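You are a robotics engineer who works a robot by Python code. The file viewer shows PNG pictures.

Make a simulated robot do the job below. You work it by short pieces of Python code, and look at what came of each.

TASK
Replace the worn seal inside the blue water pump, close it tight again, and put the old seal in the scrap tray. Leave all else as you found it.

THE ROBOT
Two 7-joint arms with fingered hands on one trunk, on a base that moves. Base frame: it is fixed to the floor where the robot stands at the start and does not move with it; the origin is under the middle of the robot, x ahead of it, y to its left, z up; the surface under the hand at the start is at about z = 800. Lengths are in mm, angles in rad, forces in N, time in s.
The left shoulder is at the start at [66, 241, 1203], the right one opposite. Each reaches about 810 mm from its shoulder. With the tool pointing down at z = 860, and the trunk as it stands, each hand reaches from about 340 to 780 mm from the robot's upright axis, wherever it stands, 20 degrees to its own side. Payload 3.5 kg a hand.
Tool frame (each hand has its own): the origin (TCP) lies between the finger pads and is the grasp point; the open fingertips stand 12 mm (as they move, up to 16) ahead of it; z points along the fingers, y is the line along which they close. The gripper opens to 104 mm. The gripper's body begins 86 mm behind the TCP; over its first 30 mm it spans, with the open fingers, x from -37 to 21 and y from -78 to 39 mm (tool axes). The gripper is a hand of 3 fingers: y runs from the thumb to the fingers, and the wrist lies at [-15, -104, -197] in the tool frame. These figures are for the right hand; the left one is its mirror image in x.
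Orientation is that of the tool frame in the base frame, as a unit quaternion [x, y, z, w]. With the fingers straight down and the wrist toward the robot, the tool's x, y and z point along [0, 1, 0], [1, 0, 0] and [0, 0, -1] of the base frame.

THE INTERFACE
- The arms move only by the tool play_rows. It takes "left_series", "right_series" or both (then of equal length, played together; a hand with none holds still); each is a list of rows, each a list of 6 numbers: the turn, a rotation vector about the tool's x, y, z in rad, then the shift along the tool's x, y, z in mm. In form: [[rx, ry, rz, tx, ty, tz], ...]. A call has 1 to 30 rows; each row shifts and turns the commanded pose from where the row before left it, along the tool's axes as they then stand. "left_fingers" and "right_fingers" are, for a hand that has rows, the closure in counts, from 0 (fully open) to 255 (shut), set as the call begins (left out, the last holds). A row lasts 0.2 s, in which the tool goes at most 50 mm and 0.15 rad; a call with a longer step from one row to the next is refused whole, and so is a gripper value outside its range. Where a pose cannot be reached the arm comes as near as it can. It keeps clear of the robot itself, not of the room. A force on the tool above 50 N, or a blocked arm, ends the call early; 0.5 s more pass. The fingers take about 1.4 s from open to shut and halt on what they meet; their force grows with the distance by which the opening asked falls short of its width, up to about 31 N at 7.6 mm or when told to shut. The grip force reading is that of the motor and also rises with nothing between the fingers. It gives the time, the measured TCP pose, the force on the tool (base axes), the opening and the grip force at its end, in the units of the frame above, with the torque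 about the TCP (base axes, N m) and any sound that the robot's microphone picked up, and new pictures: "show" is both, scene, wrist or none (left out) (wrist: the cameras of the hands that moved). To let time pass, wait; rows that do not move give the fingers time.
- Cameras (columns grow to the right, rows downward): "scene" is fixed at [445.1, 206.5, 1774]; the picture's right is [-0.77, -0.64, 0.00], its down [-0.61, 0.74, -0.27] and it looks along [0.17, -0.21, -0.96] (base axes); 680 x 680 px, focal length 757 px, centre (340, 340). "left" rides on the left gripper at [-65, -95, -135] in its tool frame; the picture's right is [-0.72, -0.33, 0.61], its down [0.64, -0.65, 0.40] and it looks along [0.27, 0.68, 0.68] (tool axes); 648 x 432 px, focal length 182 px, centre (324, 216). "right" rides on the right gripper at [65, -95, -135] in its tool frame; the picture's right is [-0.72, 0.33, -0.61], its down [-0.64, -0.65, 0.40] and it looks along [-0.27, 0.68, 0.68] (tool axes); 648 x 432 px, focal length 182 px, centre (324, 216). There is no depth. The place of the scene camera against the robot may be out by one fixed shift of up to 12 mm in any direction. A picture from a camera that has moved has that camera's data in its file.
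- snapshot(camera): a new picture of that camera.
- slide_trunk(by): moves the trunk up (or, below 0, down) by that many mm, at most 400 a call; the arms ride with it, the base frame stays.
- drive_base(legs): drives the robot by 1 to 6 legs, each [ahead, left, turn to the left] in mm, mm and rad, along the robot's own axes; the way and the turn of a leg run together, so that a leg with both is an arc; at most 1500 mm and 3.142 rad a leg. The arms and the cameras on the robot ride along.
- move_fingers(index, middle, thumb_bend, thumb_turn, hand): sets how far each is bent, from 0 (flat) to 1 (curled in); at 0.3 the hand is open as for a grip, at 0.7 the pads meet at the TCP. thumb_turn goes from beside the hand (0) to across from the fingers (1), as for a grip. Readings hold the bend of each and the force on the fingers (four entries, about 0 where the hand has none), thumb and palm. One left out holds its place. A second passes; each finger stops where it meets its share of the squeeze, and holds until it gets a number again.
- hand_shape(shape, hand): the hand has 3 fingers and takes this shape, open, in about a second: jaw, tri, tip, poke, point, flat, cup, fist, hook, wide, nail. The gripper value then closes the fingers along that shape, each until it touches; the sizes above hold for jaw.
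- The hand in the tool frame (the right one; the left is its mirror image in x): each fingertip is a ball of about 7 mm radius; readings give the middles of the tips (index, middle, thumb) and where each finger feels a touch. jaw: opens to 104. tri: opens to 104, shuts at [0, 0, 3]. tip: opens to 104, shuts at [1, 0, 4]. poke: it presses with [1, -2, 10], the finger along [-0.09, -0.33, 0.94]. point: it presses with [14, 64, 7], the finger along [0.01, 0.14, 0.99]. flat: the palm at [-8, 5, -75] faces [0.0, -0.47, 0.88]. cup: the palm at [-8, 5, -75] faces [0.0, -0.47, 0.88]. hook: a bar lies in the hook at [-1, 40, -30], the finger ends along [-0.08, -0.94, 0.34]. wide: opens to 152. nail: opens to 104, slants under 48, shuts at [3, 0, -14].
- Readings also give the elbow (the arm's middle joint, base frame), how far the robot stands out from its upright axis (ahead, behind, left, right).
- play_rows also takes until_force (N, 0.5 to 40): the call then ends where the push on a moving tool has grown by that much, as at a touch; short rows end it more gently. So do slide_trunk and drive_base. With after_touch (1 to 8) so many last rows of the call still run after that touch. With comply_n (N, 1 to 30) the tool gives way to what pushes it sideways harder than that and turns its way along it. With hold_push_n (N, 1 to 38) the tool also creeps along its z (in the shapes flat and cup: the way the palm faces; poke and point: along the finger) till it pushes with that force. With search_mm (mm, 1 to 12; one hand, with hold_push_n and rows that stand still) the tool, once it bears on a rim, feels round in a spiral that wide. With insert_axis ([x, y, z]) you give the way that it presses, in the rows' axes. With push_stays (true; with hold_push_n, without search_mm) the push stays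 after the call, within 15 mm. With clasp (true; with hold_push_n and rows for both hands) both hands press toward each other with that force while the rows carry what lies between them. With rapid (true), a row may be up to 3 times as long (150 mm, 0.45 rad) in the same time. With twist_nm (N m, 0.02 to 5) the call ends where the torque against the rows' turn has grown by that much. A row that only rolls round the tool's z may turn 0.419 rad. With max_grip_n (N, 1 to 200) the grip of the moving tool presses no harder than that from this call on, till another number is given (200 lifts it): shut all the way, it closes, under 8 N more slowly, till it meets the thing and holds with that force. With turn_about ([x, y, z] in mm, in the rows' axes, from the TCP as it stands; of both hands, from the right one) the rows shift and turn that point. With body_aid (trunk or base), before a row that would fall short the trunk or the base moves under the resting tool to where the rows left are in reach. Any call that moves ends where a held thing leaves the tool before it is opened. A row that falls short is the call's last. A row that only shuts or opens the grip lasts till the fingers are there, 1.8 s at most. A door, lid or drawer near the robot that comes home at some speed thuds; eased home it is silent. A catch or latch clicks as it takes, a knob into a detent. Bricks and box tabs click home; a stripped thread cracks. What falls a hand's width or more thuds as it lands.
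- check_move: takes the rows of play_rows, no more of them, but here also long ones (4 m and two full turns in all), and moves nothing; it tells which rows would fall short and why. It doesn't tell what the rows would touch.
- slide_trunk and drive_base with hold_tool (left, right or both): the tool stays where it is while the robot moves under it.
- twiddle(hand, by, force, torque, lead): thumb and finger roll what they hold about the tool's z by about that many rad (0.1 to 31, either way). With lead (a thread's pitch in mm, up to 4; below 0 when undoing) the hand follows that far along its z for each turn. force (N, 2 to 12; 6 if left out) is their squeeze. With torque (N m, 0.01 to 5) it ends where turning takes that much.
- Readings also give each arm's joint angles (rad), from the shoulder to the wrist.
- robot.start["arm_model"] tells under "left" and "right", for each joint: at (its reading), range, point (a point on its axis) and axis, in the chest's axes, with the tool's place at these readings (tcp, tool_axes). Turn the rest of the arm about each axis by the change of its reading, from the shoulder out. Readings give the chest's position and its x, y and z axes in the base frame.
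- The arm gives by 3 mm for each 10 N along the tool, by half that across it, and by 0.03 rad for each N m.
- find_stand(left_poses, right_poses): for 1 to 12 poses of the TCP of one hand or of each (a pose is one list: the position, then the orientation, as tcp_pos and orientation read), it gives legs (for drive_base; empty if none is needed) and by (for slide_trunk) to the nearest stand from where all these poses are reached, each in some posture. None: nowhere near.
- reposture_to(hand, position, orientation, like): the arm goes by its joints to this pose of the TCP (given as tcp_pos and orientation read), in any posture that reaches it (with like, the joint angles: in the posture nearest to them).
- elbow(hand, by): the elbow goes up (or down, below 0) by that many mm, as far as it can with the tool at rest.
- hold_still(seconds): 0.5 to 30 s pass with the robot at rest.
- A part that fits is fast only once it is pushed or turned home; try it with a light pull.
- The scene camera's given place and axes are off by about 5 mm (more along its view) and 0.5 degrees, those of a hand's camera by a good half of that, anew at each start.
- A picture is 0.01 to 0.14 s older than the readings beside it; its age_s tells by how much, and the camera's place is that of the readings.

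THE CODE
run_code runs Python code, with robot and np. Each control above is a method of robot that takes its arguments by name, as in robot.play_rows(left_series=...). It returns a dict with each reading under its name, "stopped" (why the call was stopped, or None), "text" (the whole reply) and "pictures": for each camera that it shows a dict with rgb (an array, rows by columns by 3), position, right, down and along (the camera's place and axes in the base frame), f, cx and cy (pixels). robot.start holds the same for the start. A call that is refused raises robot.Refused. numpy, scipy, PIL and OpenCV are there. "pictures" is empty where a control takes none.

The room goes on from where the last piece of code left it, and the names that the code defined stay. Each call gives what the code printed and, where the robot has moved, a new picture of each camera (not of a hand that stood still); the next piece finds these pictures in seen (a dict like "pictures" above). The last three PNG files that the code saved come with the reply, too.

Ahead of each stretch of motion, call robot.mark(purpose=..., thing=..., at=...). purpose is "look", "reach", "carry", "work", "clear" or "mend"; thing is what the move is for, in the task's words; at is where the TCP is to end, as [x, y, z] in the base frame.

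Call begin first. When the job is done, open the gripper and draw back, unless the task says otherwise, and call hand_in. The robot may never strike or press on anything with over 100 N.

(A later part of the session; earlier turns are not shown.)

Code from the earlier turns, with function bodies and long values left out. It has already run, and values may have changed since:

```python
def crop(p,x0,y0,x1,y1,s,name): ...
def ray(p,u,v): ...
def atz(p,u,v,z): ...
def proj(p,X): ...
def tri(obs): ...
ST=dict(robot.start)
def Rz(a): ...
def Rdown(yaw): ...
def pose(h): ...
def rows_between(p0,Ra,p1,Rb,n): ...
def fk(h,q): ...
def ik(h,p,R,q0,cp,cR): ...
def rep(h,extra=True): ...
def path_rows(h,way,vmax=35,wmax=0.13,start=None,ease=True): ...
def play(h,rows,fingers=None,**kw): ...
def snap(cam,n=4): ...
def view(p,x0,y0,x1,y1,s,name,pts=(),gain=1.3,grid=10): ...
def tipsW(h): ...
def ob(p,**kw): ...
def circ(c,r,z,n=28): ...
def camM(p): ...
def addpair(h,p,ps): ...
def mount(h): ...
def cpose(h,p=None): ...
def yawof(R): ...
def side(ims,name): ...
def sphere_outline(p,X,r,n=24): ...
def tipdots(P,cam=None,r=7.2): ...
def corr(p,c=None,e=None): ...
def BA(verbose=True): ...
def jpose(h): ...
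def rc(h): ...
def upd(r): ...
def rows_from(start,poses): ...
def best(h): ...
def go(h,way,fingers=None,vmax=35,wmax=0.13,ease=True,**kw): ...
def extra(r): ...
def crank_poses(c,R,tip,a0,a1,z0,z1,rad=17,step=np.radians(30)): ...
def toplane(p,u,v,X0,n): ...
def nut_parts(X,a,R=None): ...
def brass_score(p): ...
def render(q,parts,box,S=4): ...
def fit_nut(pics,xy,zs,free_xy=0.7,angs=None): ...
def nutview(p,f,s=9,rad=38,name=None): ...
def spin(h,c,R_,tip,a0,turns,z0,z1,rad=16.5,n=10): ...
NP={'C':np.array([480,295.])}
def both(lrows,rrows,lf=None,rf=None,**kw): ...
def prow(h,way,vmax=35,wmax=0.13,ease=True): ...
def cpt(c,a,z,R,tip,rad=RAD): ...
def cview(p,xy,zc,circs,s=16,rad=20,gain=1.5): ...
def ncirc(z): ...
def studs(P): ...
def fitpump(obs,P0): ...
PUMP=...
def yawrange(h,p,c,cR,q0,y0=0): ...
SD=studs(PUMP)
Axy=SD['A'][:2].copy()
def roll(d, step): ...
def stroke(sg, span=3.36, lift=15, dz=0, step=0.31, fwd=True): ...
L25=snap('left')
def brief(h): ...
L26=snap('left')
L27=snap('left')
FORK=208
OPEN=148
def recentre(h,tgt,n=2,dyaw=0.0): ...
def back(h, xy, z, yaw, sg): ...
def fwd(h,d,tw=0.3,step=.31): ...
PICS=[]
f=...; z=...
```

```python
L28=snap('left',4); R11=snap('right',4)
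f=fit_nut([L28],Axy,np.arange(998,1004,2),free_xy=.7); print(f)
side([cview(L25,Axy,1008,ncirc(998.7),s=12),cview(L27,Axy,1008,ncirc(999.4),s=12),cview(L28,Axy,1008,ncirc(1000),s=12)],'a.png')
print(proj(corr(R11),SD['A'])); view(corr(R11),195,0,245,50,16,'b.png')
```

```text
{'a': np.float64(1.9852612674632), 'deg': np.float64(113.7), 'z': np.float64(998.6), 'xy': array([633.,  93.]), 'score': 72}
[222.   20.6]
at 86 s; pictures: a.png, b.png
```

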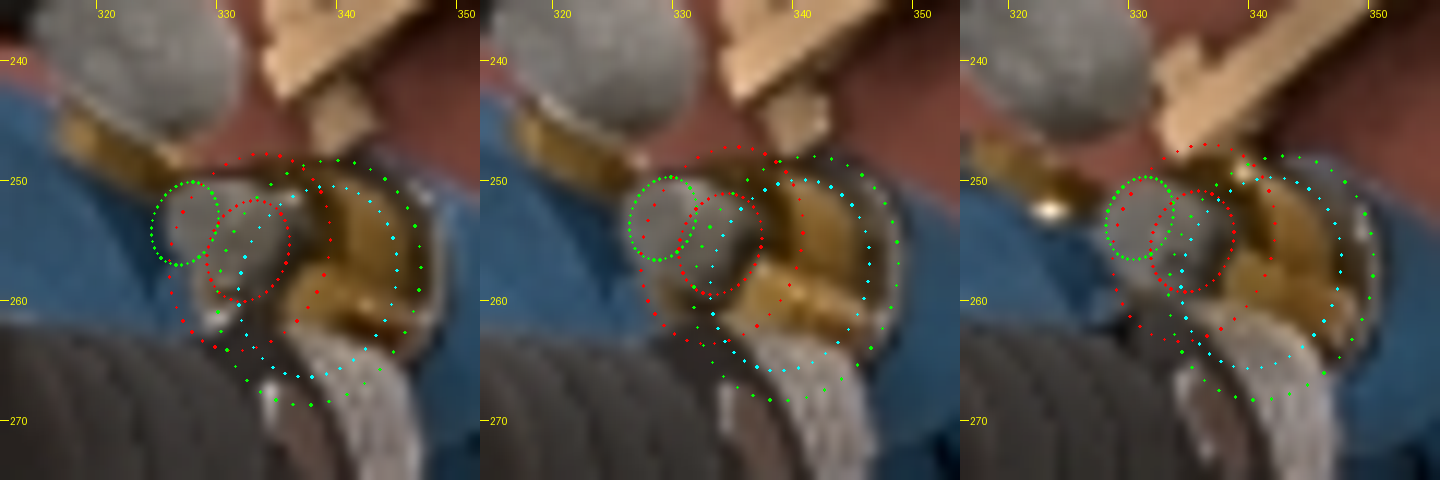

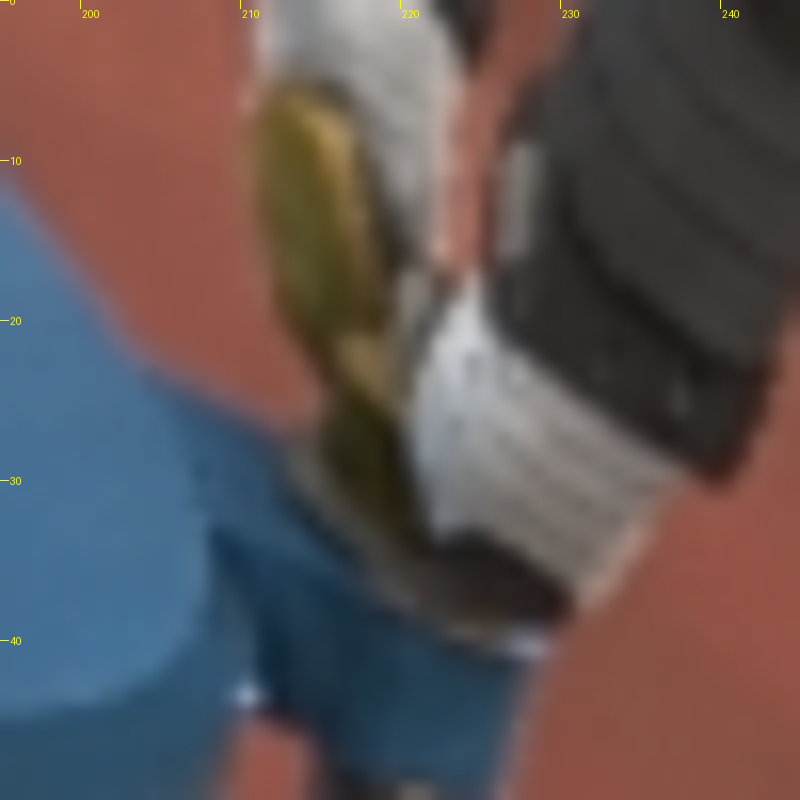

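```python
E=3.5
def off(xy,z,yaw,e): # TCP place so that the stud lies at tool x=-e
    return np.array([*xy,z])+Rdown(yaw)@[e,0,0]
def back(h,xy,z,yaw,sg,e=E):
    p,R=best(h); y=yawof(R)
    if sg>0 and y<yaw: y+=2*np.pi
    if sg<0 and y>yaw: y-=2*np.pi
    tgt=off(xy,z,yaw,sg*e); y1=y-sg*.14
    rows=rows_between(p,R,tgt,Rdown(y1),1)+roll(yaw-y1,.415)
    return play(h,rows,fingers=OPEN)
def fwd(h,d,tw=0.3,step=.31,e=E):
    s=np.sign(d); kw=dict(turn_about=[float(-s*e),0,0]) if e else {}
    return play(h,[[0,0,-s*.03,0,0,0]]+roll(d-s*.03,step),fingers=FORK,twist_nm=tw,**kw)
print(robot.check_move(left_series=roll(-.9,.31),turn_about=[-3.5,0,0])['text'])
PICS=[];z=1016.6
for i in range(4):
    z+=0.6
    back('left',Axy,z,-2.1,1); brief('left')
    P=snap('left',2); f=fit_nut([P],Axy,np.arange(998,1004,2),free_xy=.7,angs=np.radians([90,100,110,120])); print(f); PICS.append((P,f))
    if ST['stopped']: break
    fwd('left',3.4); brief('left')
    ff=ST['left_finger forces']
    if ST['stopped'] or np.linalg.norm(ST['left_ft_force'])>7 or ff[0]+ff[4]<0.5: break
PICS.append((snap('left'),None))
side([cview(P,Axy,1008,ncirc(1000+.62*i),s=8) for i,(P,f) in enumerate(PICS)],'a.png')
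```

```text
every row is in reach
left fingertips at the last pose, as now bent (base frame): [[650.0, 103.0, 1013.0], [627.0, 102.0, 1065.0], [619.0, 89.0, 1014.0]]
t=89.0 p=[ 635.9   90.5 1017. ] yaw=-2.10 F=[0.5, 0.5, 0.4] Tz=0.0 ff=[0.1, 0.0, 0.0, 0.0, 0.1, 0.0] tips=[[0.5, 28.7, 3.9], [-0.1, -30.6, 2.8]] touch=None q=[1.665, 0.168, -1.377, 0.602, 2.054, -1.698, -1.607] stop=None
{'a': np.float64(1.8779190609788412), 'deg': np.float64(107.6), 'z': np.float64(999.9), 'xy': array([633.1,  92.9]), 'score': 135}
t=91.9 p=[ 630.2   94.1 1016.7] yaw=1.30 F=[1.7, -0.1, 0.2] Tz=-0.03 ff=[1.9, 0.0, 0.0, 0.1, 0.0, 0.0] tips=[[-0.4, 14.8, 3.3], [-0.3, -14.3, 2.3]] touch=[[3.8, 12.3, 3.2], None, None] q=[1.88, 0.059, -1.813, 1.194, 1.381, -1.894, 2.356] stop=None
t=94.7 p=[ 635.7   90.1 1018.9] yaw=-2.11 F=[0.0, 0.4, -0.6] Tz=0.03 ff=[0.1, 0.0, 0.0, 0.1, 0.0, 0.0] tips=[[-1.2, 28.5, 4.2], [0.8, -30.4, 3.4]] touch=None q=[1.676, 0.176, -1.393, 0.63, 2.059, -1.691, -1.595] stop=None
{'a': np.float64(1.8917543320865313), 'deg': np.float64(108.4), 'z': np.float64(999.4), 'xy': array([633.4,  92.9]), 'score': 125}
t=98.0 p=[ 629.6   92.8 1017.9] yaw=1.29 F=[-0.3, 0.4, -0.1] Tz=0.0 ff=[0.6, 0.0, 0.0, 0.0, 0.0, 0.1] tips=[[-0.5, 16.6, 3.8], [-0.2, -17.7, 3.3]] touch=[[5.2, 14.1, 3.6], None, None] q=[1.873, 0.052, -1.817, 1.189, 1.367, -1.894, 2.349] stop=stopped in row 12 (left hand): the held thing left the tool; the commanded pose is now the measured one
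    ['stopped in row 12 (left hand): the held thing left the tool; the commanded pose is now the measured one']
at 98 s; pictures: scene, a.png
```

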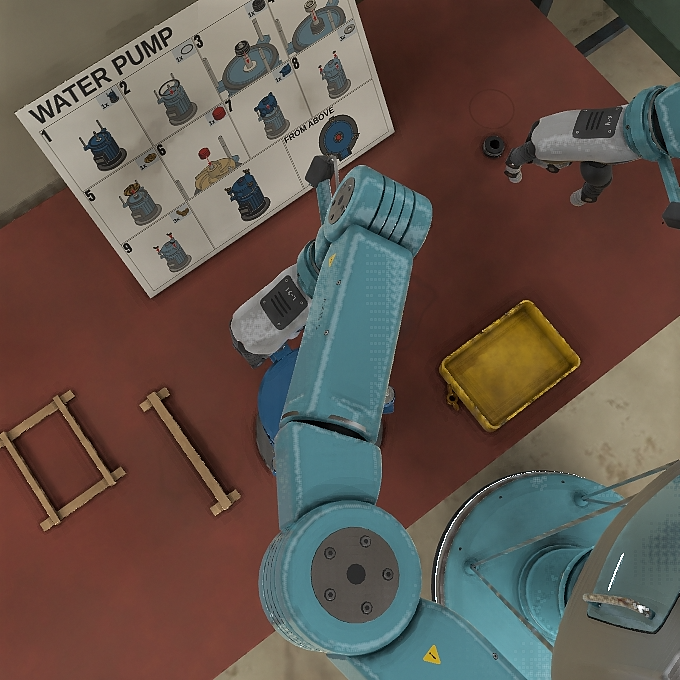

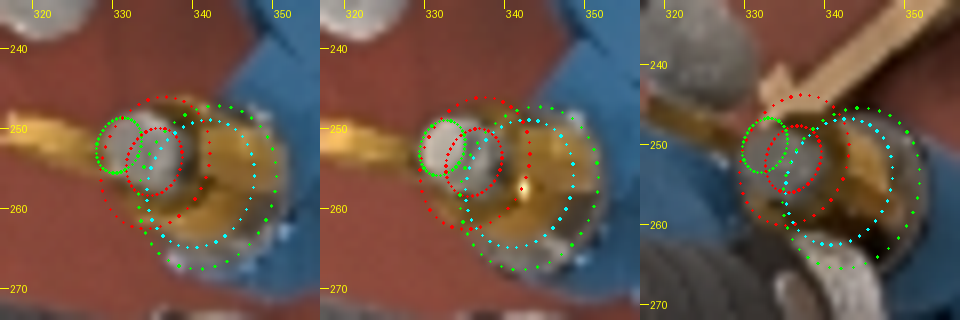

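```python
def lstroke(h,xy,z,ya,yb,e=E,lift=16,step=.31,fwd=True,**kw):
    """lift, swing back to yaw ya, sink to z, drive the wing to yaw yb"""
    sg=1 if yb>ya else -1
    p,R=best(h); y=yawof(R)
    if sg>0 and y<ya: y+=2*np.pi
    if sg<0 and y>ya: y-=2*np.pi
    s0=p-R@[sg*e,0,0]   # the point that rides over the stud
    top=np.array([*xy,z+lift])
    rows=rows_between(s0,R,top,Rdown(y-sg*.28),2)+roll(ya+sg*.06-(y-sg*.28),.415)+[[0,0,sg*.04,0,0,lift*.55],[0,0,sg*.02,0,0,lift*.45]]
    if fwd: rows+=roll(yb-ya,step)
    if e: kw['turn_about']=[float(-sg*e),0,0]
    return play(h,rows,**kw)
PICS=[];z=1017.4
for i in range(2):
    z+=0.6
    lstroke('left',Axy,z,-2.1,1.3); brief('left'); PICS.append(snap('left',3))
    if ST['stopped'] or np.linalg.norm(ST['left_ft_force'])>7: break
side([cview(P,Axy,1008,ncirc(1001.9+.62*i),s=14) for i,P in enumerate(PICS)],'a.png')
```

```text
t=103.3 p=[ 630.9   95.2 1017.7] yaw=1.31 F=[2.6, 1.1, -0.4] Tz=-0.02 ff=[1.9, 0.1, 0.0, 0.1, 0.1, 0.0] tips=[[-0.4, 16.0, 4.1], [-0.2, -17.7, 3.3]] touch=[[5.2, 12.5, 3.1], None, None] q=[1.878, 0.056, -1.813, 1.185, 1.377, -1.899, 2.351] stop=None
t=108.4 p=[ 630.    93.  1019.1] yaw=1.30 F=[2.9, 0.5, -0.5] Tz=-0.06 ff=[2.5, 0.0, 0.0, 0.0, 0.0, 0.0] tips=[[-0.1, 16.7, 4.1], [-0.2, -17.7, 3.3]] touch=[[4.4, 13.8, 3.8], None, None] q=[1.883, 0.049, -1.834, 1.183, 1.393, -1.883, 2.358] stop=None
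at 108 s; pictures: scene, a.png
```

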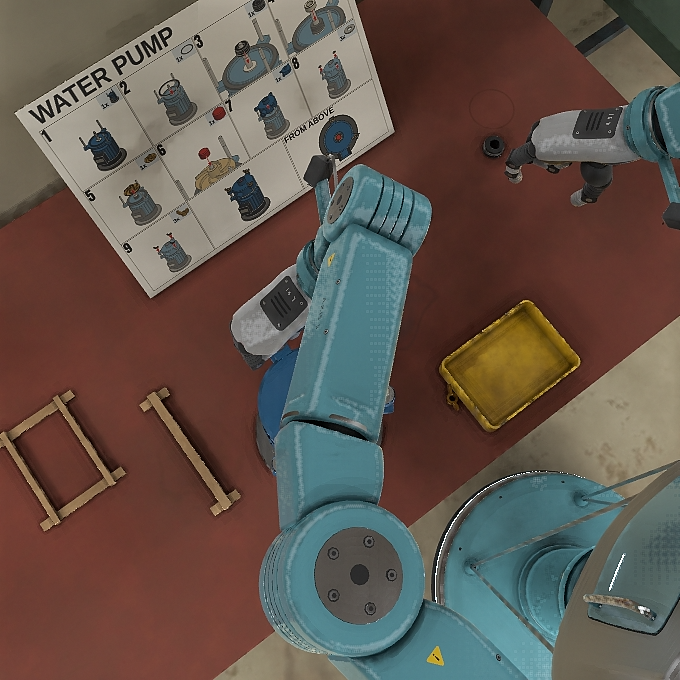

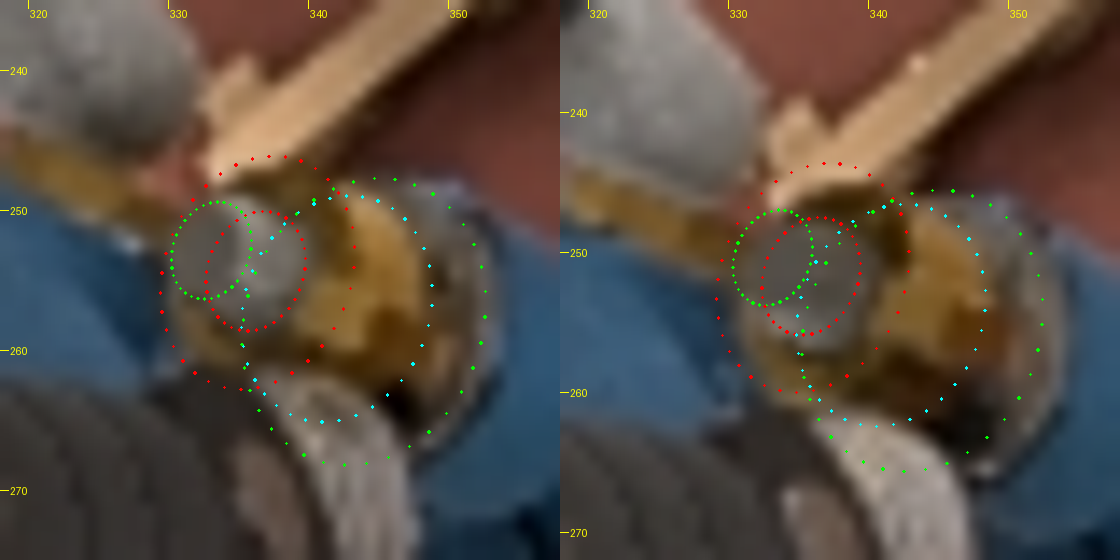

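```python
PICS=[]
for i in range(2):
    z+=0.55
    lstroke('left',Axy,z,-2.1,1.3); brief('left'); PICS.append(snap('left',3))
    if ST['stopped'] or np.linalg.norm(ST['left_ft_force'])>7 or ST['left_finger forces'][0]<1.0: break
side([cview(P,Axy,1008,ncirc(1002.5),s=14) for i,P in enumerate(PICS)],'a.png')
```

```text
t=113.7 p=[ 630.1   94.1 1018.3] yaw=1.30 F=[2.1, -0.3, 0.5] Tz=-0.05 ff=[1.9, 0.0, 0.1, 0.1, 0.1, 0.0] tips=[[0.2, 16.2, 4.2], [-0.2, -17.7, 3.3]] touch=[[4.0, 13.4, 3.5], None, None] q=[1.885, 0.059, -1.822, 1.194, 1.386, -1.89, 2.354] stop=None
t=119.1 p=[ 628.9   93.  1019.8] yaw=1.29 F=[-0.2, 0.0, 0.0] Tz=0.03 ff=[0.0, 0.1, 0.0, 0.0, 0.0, 0.1] tips=[[0.2, 16.2, 4.2], [-0.2, -17.7, 3.3]] touch=None q=[1.878, 0.051, -1.824, 1.185, 1.382, -1.89, 2.346] stop=None
at 119 s; pictures: scene, a.png
```

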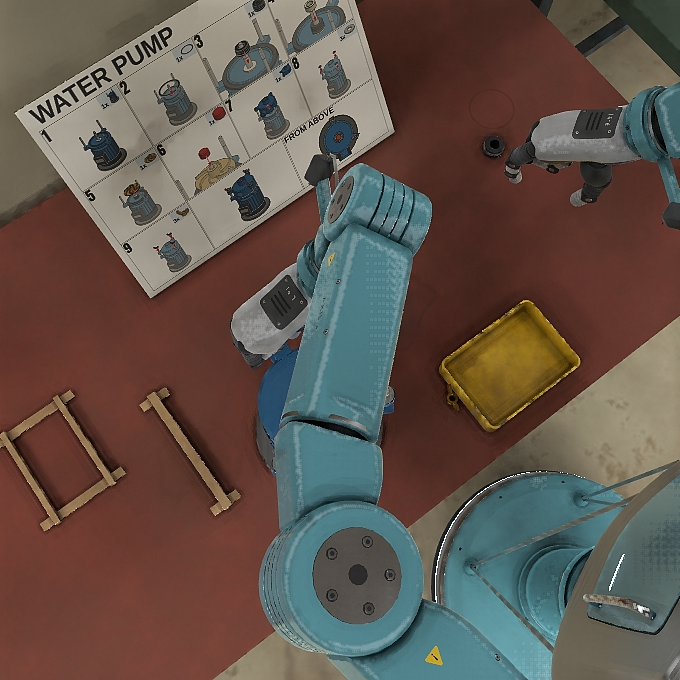

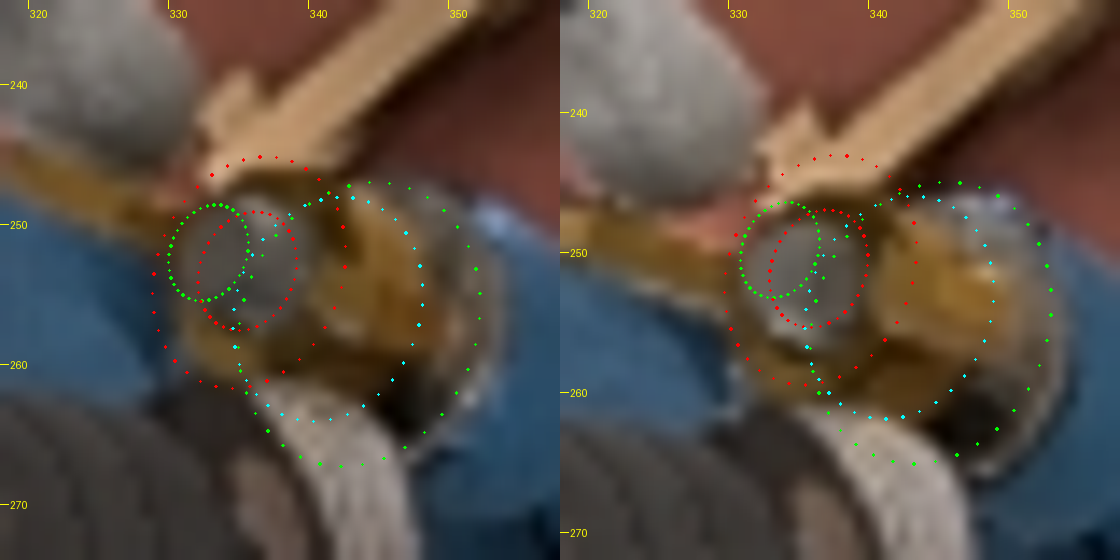

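```python
f=fit_nut([PICS[-1]],Axy,np.array([1002.7]),free_xy=.7); print(f)
ya=f['a']-np.pi/2
robot.mark(purpose='reach',thing='wing nut (far)',at=[*map(float,Axy),1011])
r=go('left',[([*Axy,1016],Rdown(1.0)),([*Axy,1011],Rdown(ya))],fingers=180,vmax=5,wmax=.15); brief('left')
L29=snap('left'); f=fit_nut([L29],Axy,np.array([1002.7]),free_xy=.7); print(f)
r=play('left',[[0]*6],fingers=255,max_grip_n=6); brief('left')
L30=snap('left')
side([nutview(L29,f,s=8),view(L30,300,220,370,290,9,None)],'a.png')
```

```text
{'a': np.float64(2.19207729409285), 'deg': np.float64(125.6), 'z': np.float64(999.6), 'xy': array([633. ,  92.7]), 'score': 116}
t=120.5 p=[ 634.1   93.4 1012.1] yaw=0.62 F=[0.0, -0.6, 0.4] Tz=0.0 ff=[0.0, 0.0, 0.0, 0.1, 0.0, 0.0] tips=[[0.3, 21.0, 3.9], [1.1, -23.7, 2.8]] touch=None q=[1.916, 0.271, -1.854, 1.574, 1.175, -1.573, 1.939] stop=None
{'a': np.float64(2.0982446088552447), 'deg': np.float64(120.2), 'z': np.float64(1000.4), 'xy': array([633.2,  93.7]), 'score': 255}
t=122.0 p=[ 634.2   93.3 1011.8] yaw=0.62 F=[-0.4, -0.6, -0.6] Tz=0.04 ff=[5.3, 0.0, 0.1, 0.0, 6.3, 0.0] tips=[[-0.9, 12.7, 3.9], [0.6, -13.5, 2.8]] touch=[[-1.3, 7.3, 4.6], None, [1.7, -8.1, 3.1]] q=[1.915, 0.271, -1.854, 1.574, 1.175, -1.573, 1.941] stop=None
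at 122 s; pictures: scene, left, a.png
```

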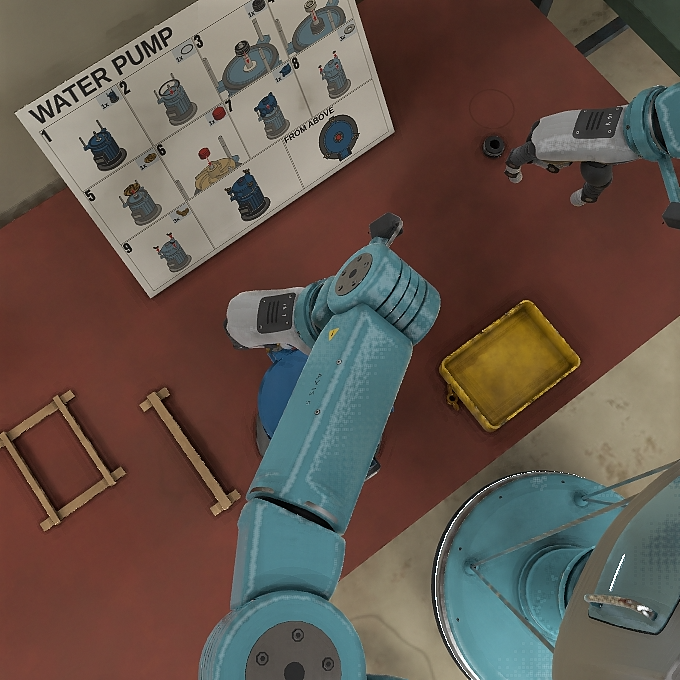

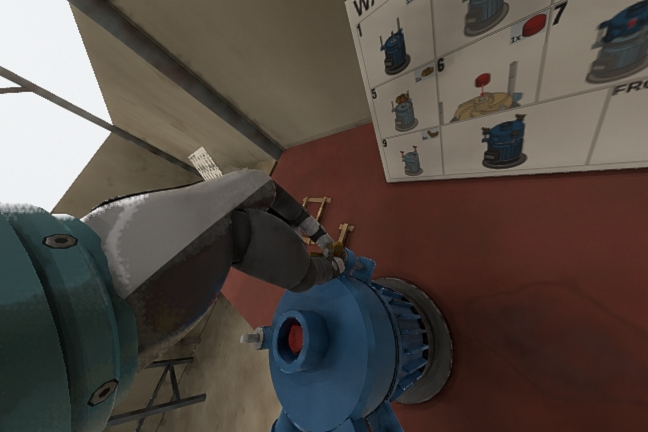

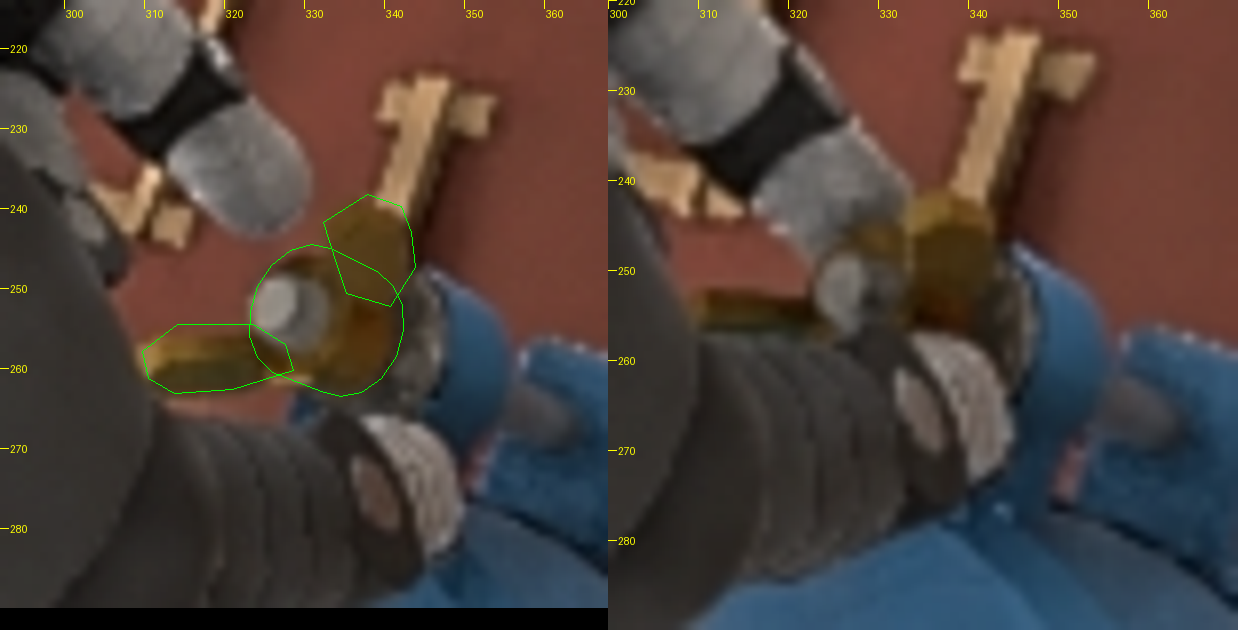

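```python
robot.mark(purpose='carry',thing='wing nut (far)',at=[495,360,813])
r=play('left',[[0,0,0,0,0,-2.5]]*2+[[0,0,0,0,0,-5]]*4,until_force=3); brief('left')
assert ST['stopped'] is None and ST['left_finger forces'][0]>1
R_=Rdown(-.07)
r=go('left',[([620,150,1050],Rdown(.45)),([540,300,1010],Rdown(.1)),([495,360,900],R_),([495,360,822],R_)],vmax=38); brief('left')
assert ST['stopped'] is None
r=play('left',[[0,0,0,0,0,2.5]]*6,until_force=1.8); brief('left')
NP['A']=best('left')[0][:2]
L31=snap('left'); view(L31,300,220,370,290,10,'a.png')
```

```text
t=123.6 p=[ 634.9   93.5 1037.2] yaw=0.62 F=[0.3, 0.1, 0.1] Tz=0.02 ff=[5.8, 0.0, 0.0, 0.1, 5.8, 0.1] tips=[[-0.9, 12.7, 3.9], [-0.2, -13.1, 2.9]] touch=[[-0.7, 7.3, 3.0], None, [1.2, -6.4, 3.0]] q=[1.972, 0.274, -1.84, 1.569, 1.225, -1.592, 1.911] stop=None
t=126.7 p=[495.2 359.9 820.3] yaw=-0.07 F=[-0.8, 0.0, -0.2] Tz=0.0 ff=[5.5, 0.0, 0.1, 0.0, 5.6, 0.0] tips=[[-0.9, 12.7, 3.9], [-0.2, -13.1, 2.9]] touch=[[-1.7, 8.0, 3.8], None, [1.0, -5.8, 3.1]] q=[1.62, 1.367, -2.173, 2.068, 0.435, -0.637, 1.286] stop=None
t=128.3 p=[495.5 360.2 812.3] yaw=-0.07 F=[0.1, -0.1, 1.1] Tz=-0.01 ff=[6.4, 0.0, 0.1, 0.0, 5.7, 0.0] tips=[[-0.9, 12.7, 3.9], [-0.2, -13.1, 2.9]] touch=[[-1.1, 7.8, 5.0], None, [1.2, -7.2, 2.8]] q=[1.59, 1.353, -2.166, 2.049, 0.401, -0.625, 1.318] stop=stopped in row 5 (left hand): the force on the tool changed by as much as was asked; the commanded pose now lies on the row's line, as far along as the tool got
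    ["stopped in row 5 (left hand): the force on the tool changed by as much as was asked; the commanded pose now lies on the row's line, as far along as the tool got"]
at 128 s; pictures: scene, left, a.png
```

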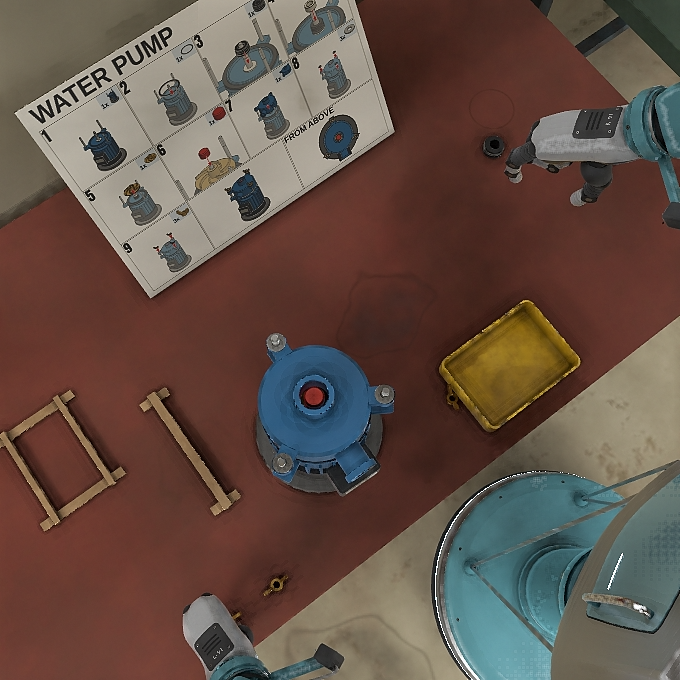

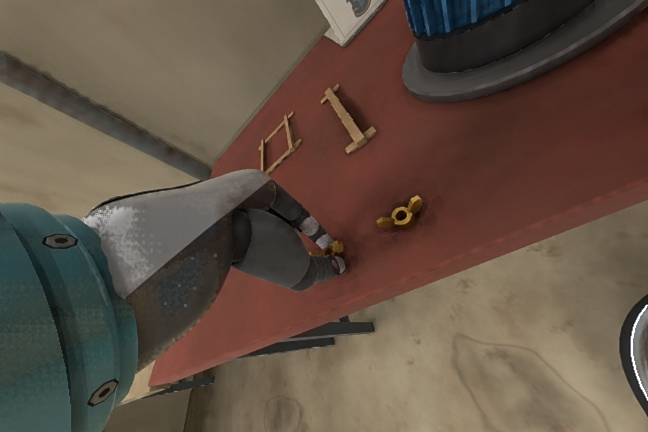

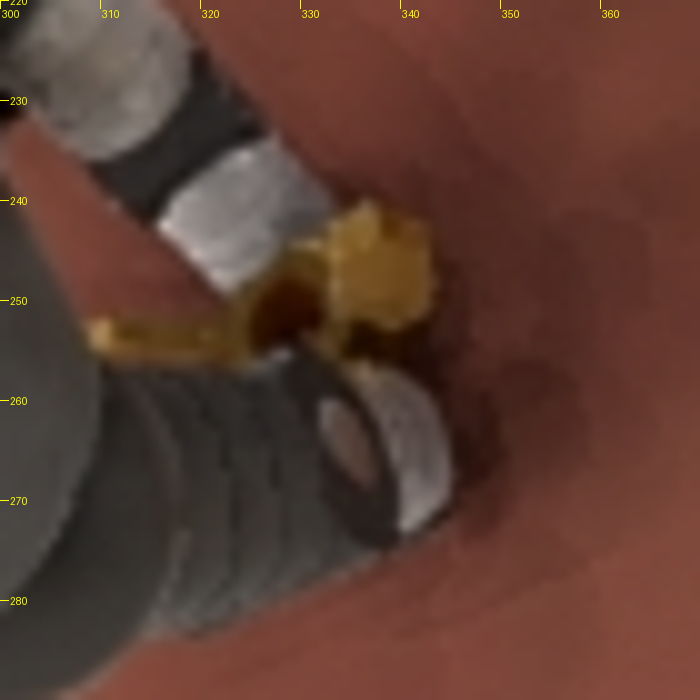

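```python
S5=snap('scene',6); view(corr(S5),245,320,410,500,7,'b.png',list(SD.values()))
robot.mark(purpose='clear',thing='wing nut (far)',at=[495,360,850])
r=play('left',[[0]*6],fingers=180)
robot.mark(purpose='reach',thing='pump cover',at=[562,113.3,1011.5])
YC=PUMP[2]; Rc=Rdown(YC)
PC=np.array([*PUMP[:2],0.])
r=go('left',[([495,360,850],Rdown(-.07)),([520,300,1020],Rdown(-.15)),([550,190,1065],Rc),([*PUMP[:2],1060],Rc)],fingers=90,vmax=40); brief('left')
r=upd(robot.hand_shape(shape='jaw',hand='left')); brief('left')
L32=snap('left'); view(corr(L32),300,180,470,380,6,'a.png',list(SD.values())+circ(PUMP,20,1019.4)+circ(PUMP,20,999.5))
```

```text
t=132.5 p=[ 560.4  111.9 1060.5] yaw=-0.28 F=[0.4, 0.7, 0.3] Tz=0.0 ff=[0.0, 0.0, 0.0, 0.0, 0.0, 0.0] tips=[[0.2, 40.8, 3.9], [-0.7, -40.5, 3.1]] touch=None q=[2.054, 0.717, -1.798, 2.087, 1.199, -1.161, 1.21] stop=None
t=133.4 p=[ 559.9  112.2 1060.8] yaw=-0.28 F=[0.5, -0.1, 0.3] Tz=0.0 ff=[0.1, 0.0, 0.0, 0.1, 0.0, 0.1] tips=[[-5.7, 58.4, 3.1], [-0.5, -59.4, 1.9]] touch=None q=[2.053, 0.721, -1.798, 2.089, 1.199, -1.159, 1.208] stop=None
at 135 s; pictures: scene, left, b.png, a.png
```

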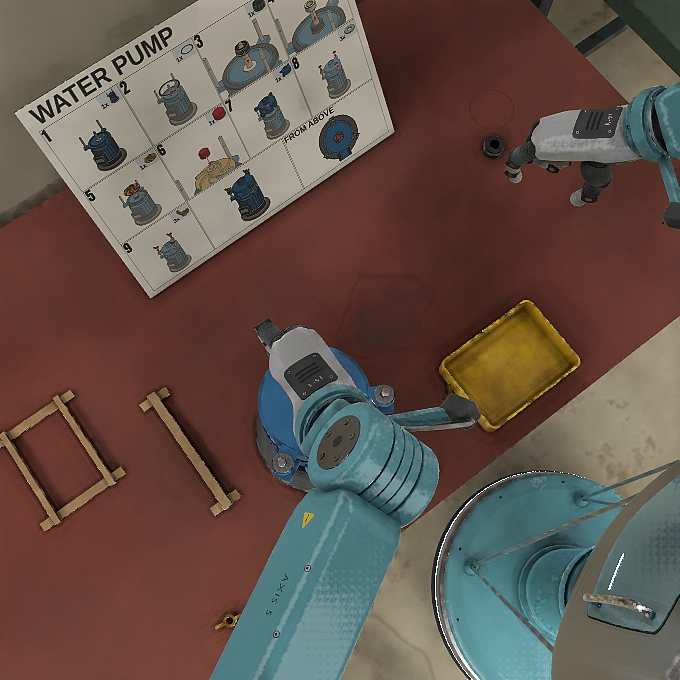

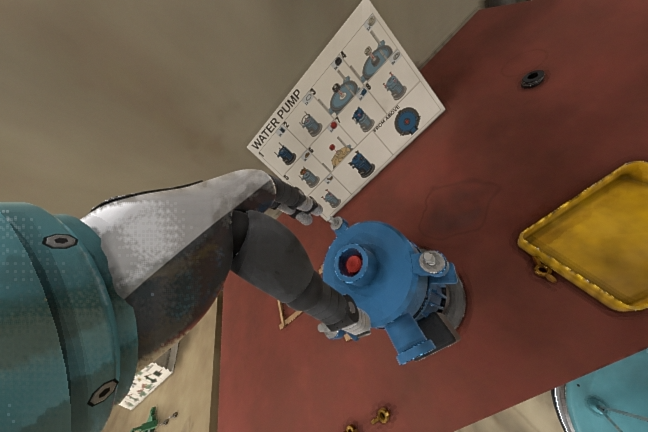

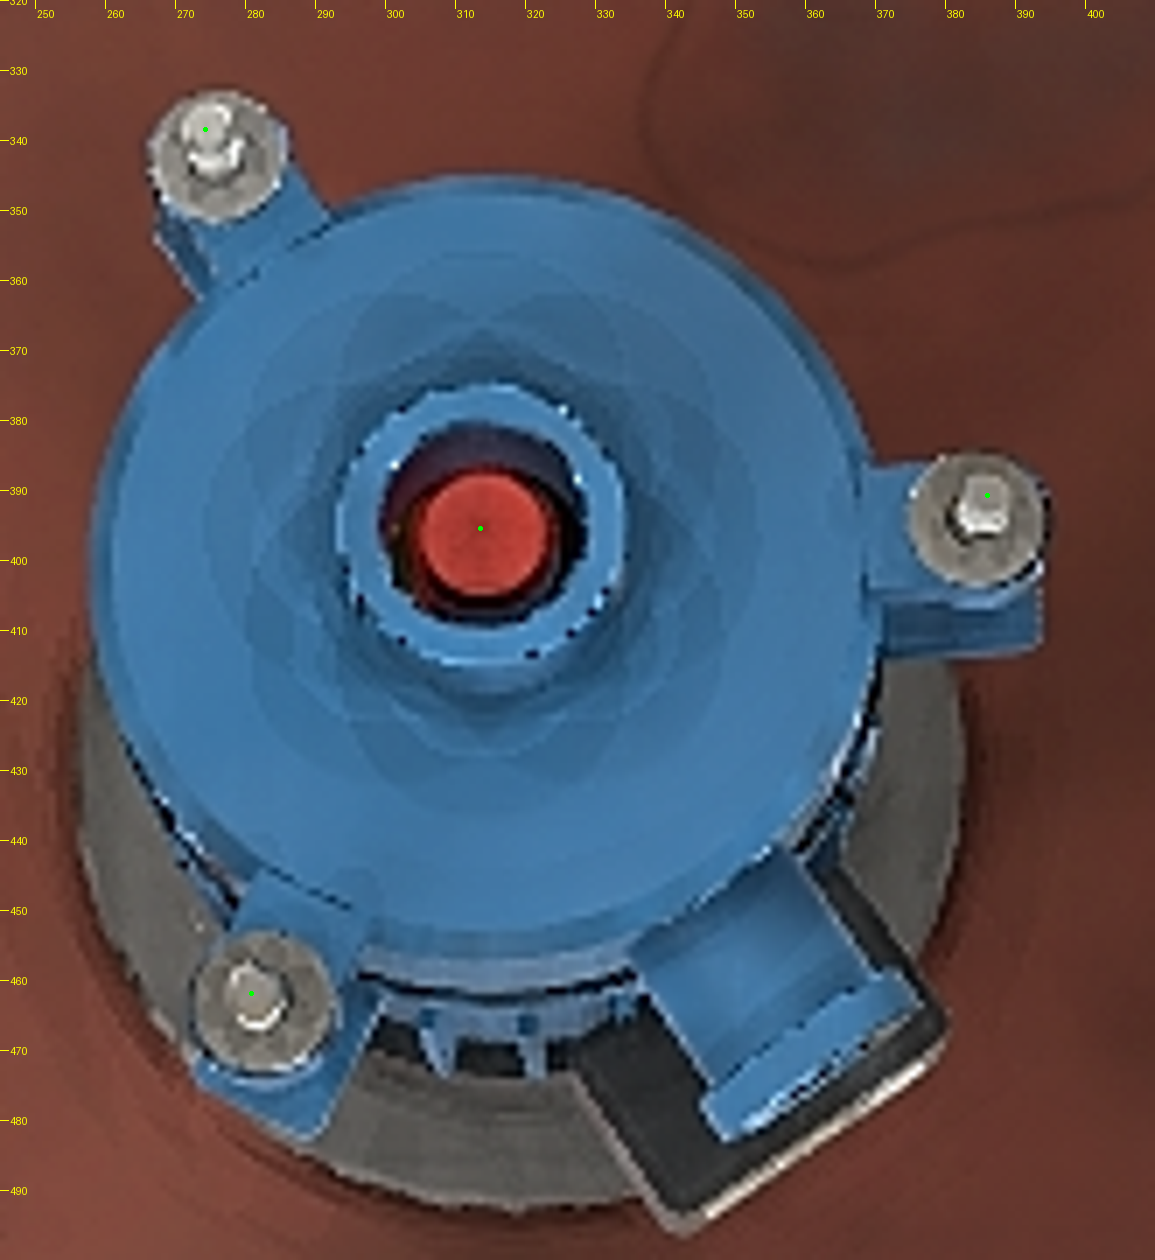

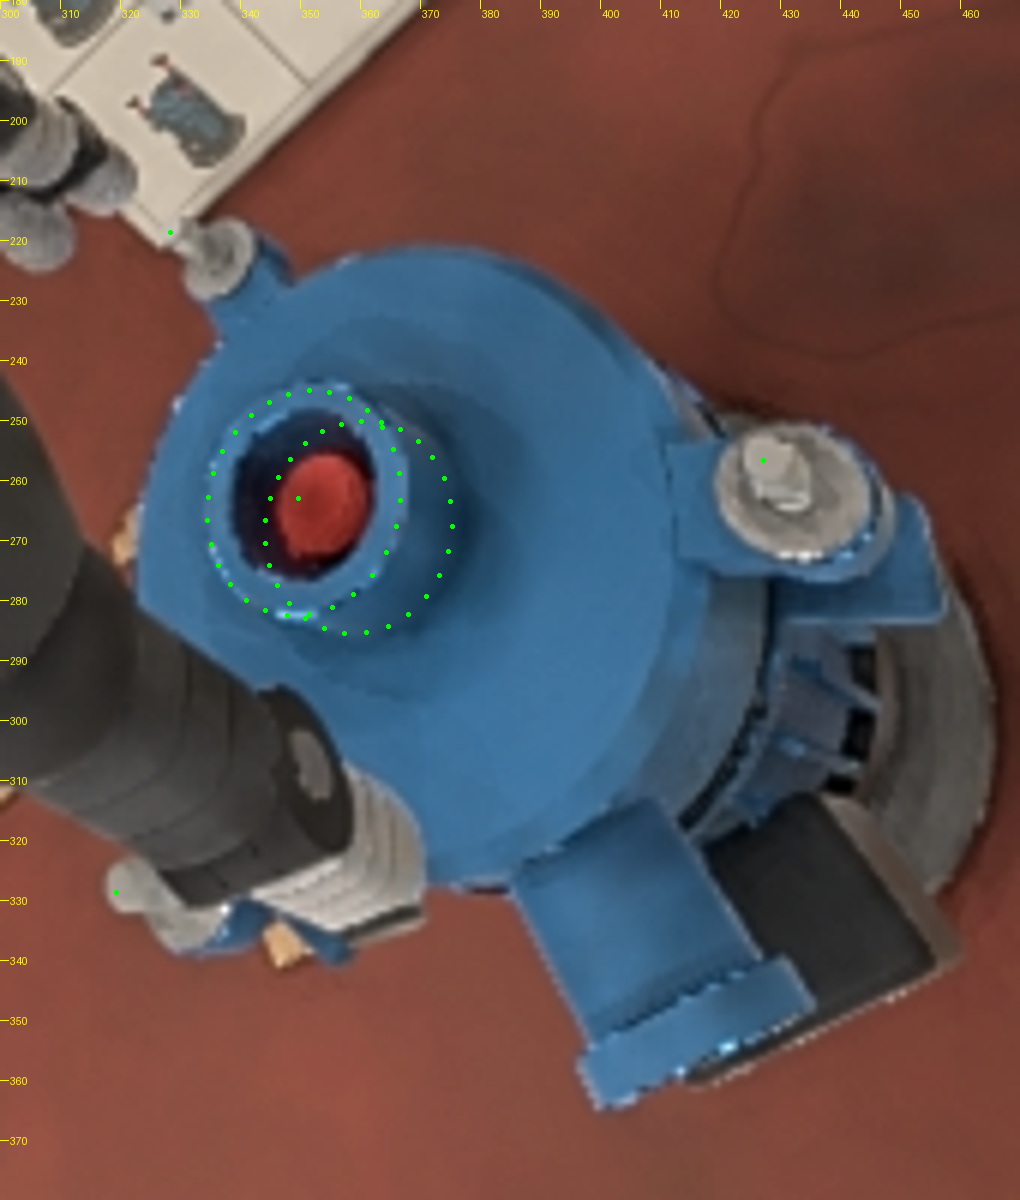

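```python
tgt=np.array([*PUMP[:2],1013.0])-Rc@[1.5,0,0]
r=go('left',[(tgt,Rc)],fingers=108,vmax=16); rep('left'); rc('left')
r=play('left',[[0]*6]*4,fingers=255,max_grip_n=16); rep('left'); rc('left')
L33=snap('left',6); S6=snap('scene',6); R12=snap('right',4); COVER_SEAT=best('left')
view(corr(L33),290,170,470,380,6,'a.png',list(SD.values()))
```

```text
t=138.2 left p=[561.7, 112.5, 1011.7] yaw=-0.284 zax=[0.002, 0.004, -1.0] F=[-1.2, 0.2, 0.2] T=[0.0, 0.02, 0.0] gap=59.0 gf=0.1 stop=None
   tips=[[-5.5, 35.0, 4.5], [10.3, 38.0, 3.8], [1.0, -35.8, 2.8]] ff=[0.0, 0.1, 0.1, 0.1, 0.1, 0.0] q=[1.95, 0.712, -1.843, 2.093, 1.061, -1.124, 1.262]
  best [ 561.5  113.1 1012.9] -0.283 [0.001, 0.004, -1.0] fk [ 561.7  113.6 1013.9] touch None meanF None
t=140.7 left p=[562.2, 112.8, 1011.6] yaw=-0.281 zax=[0.002, 0.004, -1.0] F=[1.3, 0.4, -0.8] T=[-0.01, -0.01, 0.02] gap=33.6 gf=11.2 stop=None
   tips=[[-5.6, 23.9, 4.1], [10.8, 23.1, 4.1], [-0.6, -24.4, 3.3]] ff=[9.2, 4.3, 0.0, 0.0, 12.4, 0.0] q=[1.95, 0.712, -1.843, 2.093, 1.059, -1.124, 1.262]
  best [ 562.1  113.3 1012.9] -0.282 [0.002, 0.004, -1.0] fk [ 562.3  113.7 1014. ] touch [[-6.6, 19.0, 4.0], [8.1, 18.1, 4.0], [-1.7, -20.4, 2.5]] meanF [0.74, 0.23, 0.13]
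at 141 s; pictures: scene, left, a.png
```

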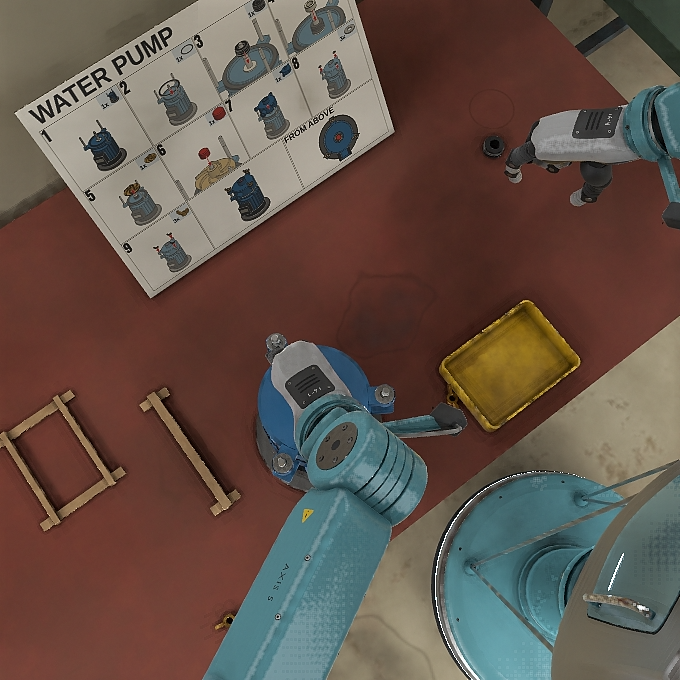

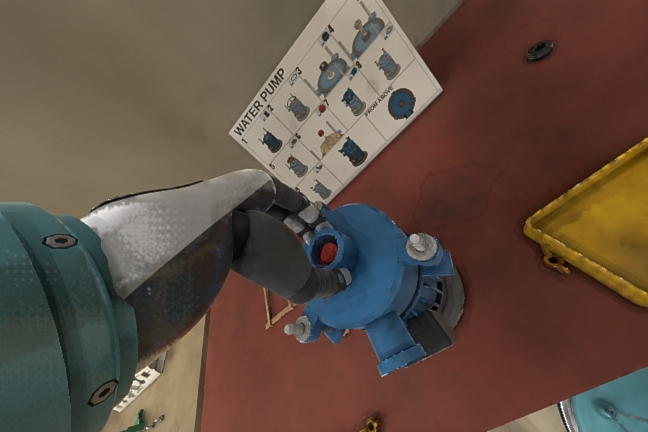

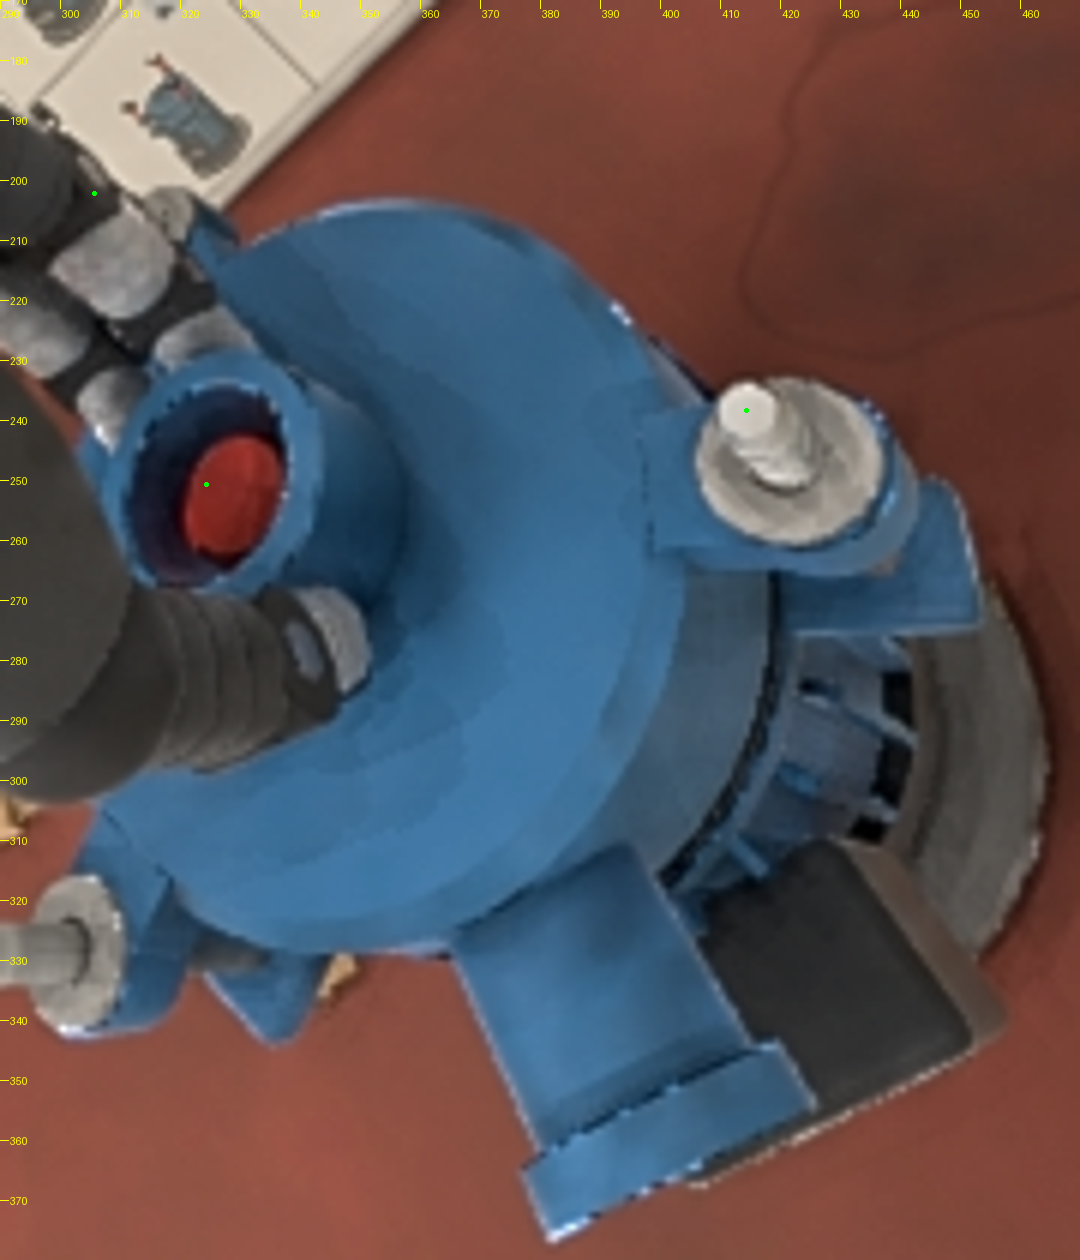

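```python
robot.mark(purpose='carry',thing='pump cover',at=[610,420,857])
r=play('left',[[0,0,0,0,0,-2]]*2+[[0,0,0,0,0,-3.3]]*3,until_force=11); rep('left'); rc('left'); extra(r)
L34=snap('left',4)
view(corr(L34),280,170,470,380,6,'a.png',list(SD.values()))
```

```text
t=142.2 left p=[562.2, 112.8, 1016.1] yaw=-0.281 zax=[-0.001, 0.004, -1.0] F=[1.5, 1.0, -0.1] T=[0.06, -0.01, 0.05] gap=32.4 gf=16.3 stop=stopped in row 5 (left hand): the force on the tool changed by as much as was asked; the commanded pose now lies on the row's line, as far along as the tool got
   tips=[[-6.3, 23.8, 4.3], [11.1, 21.9, 2.9], [-0.7, -24.7, 3.1]] ff=[10.3, 4.6, 0.1, 0.1, 14.0, 0.0] q=[1.986, 0.71, -1.854, 2.094, 1.089, -1.121, 1.262]
  best [ 561.9  113.5 1016.9] -0.281 [-0.0, 0.004, -1.0] fk [ 562.6  114.1 1017.2] touch [[-5.8, 19.6, 4.1], [7.9, 17.5, 3.5], [0.2, -19.8, 2.6]] meanF None
["left joints allow a turn about the tool's z of: [3.491, -2.618]", "stopped in row 5 (left hand): the force on the tool changed by as much as was asked; the commanded pose now lies on the row's line, as far along as the tool got"]
at 142 s; pictures: scene, left, a.png
```

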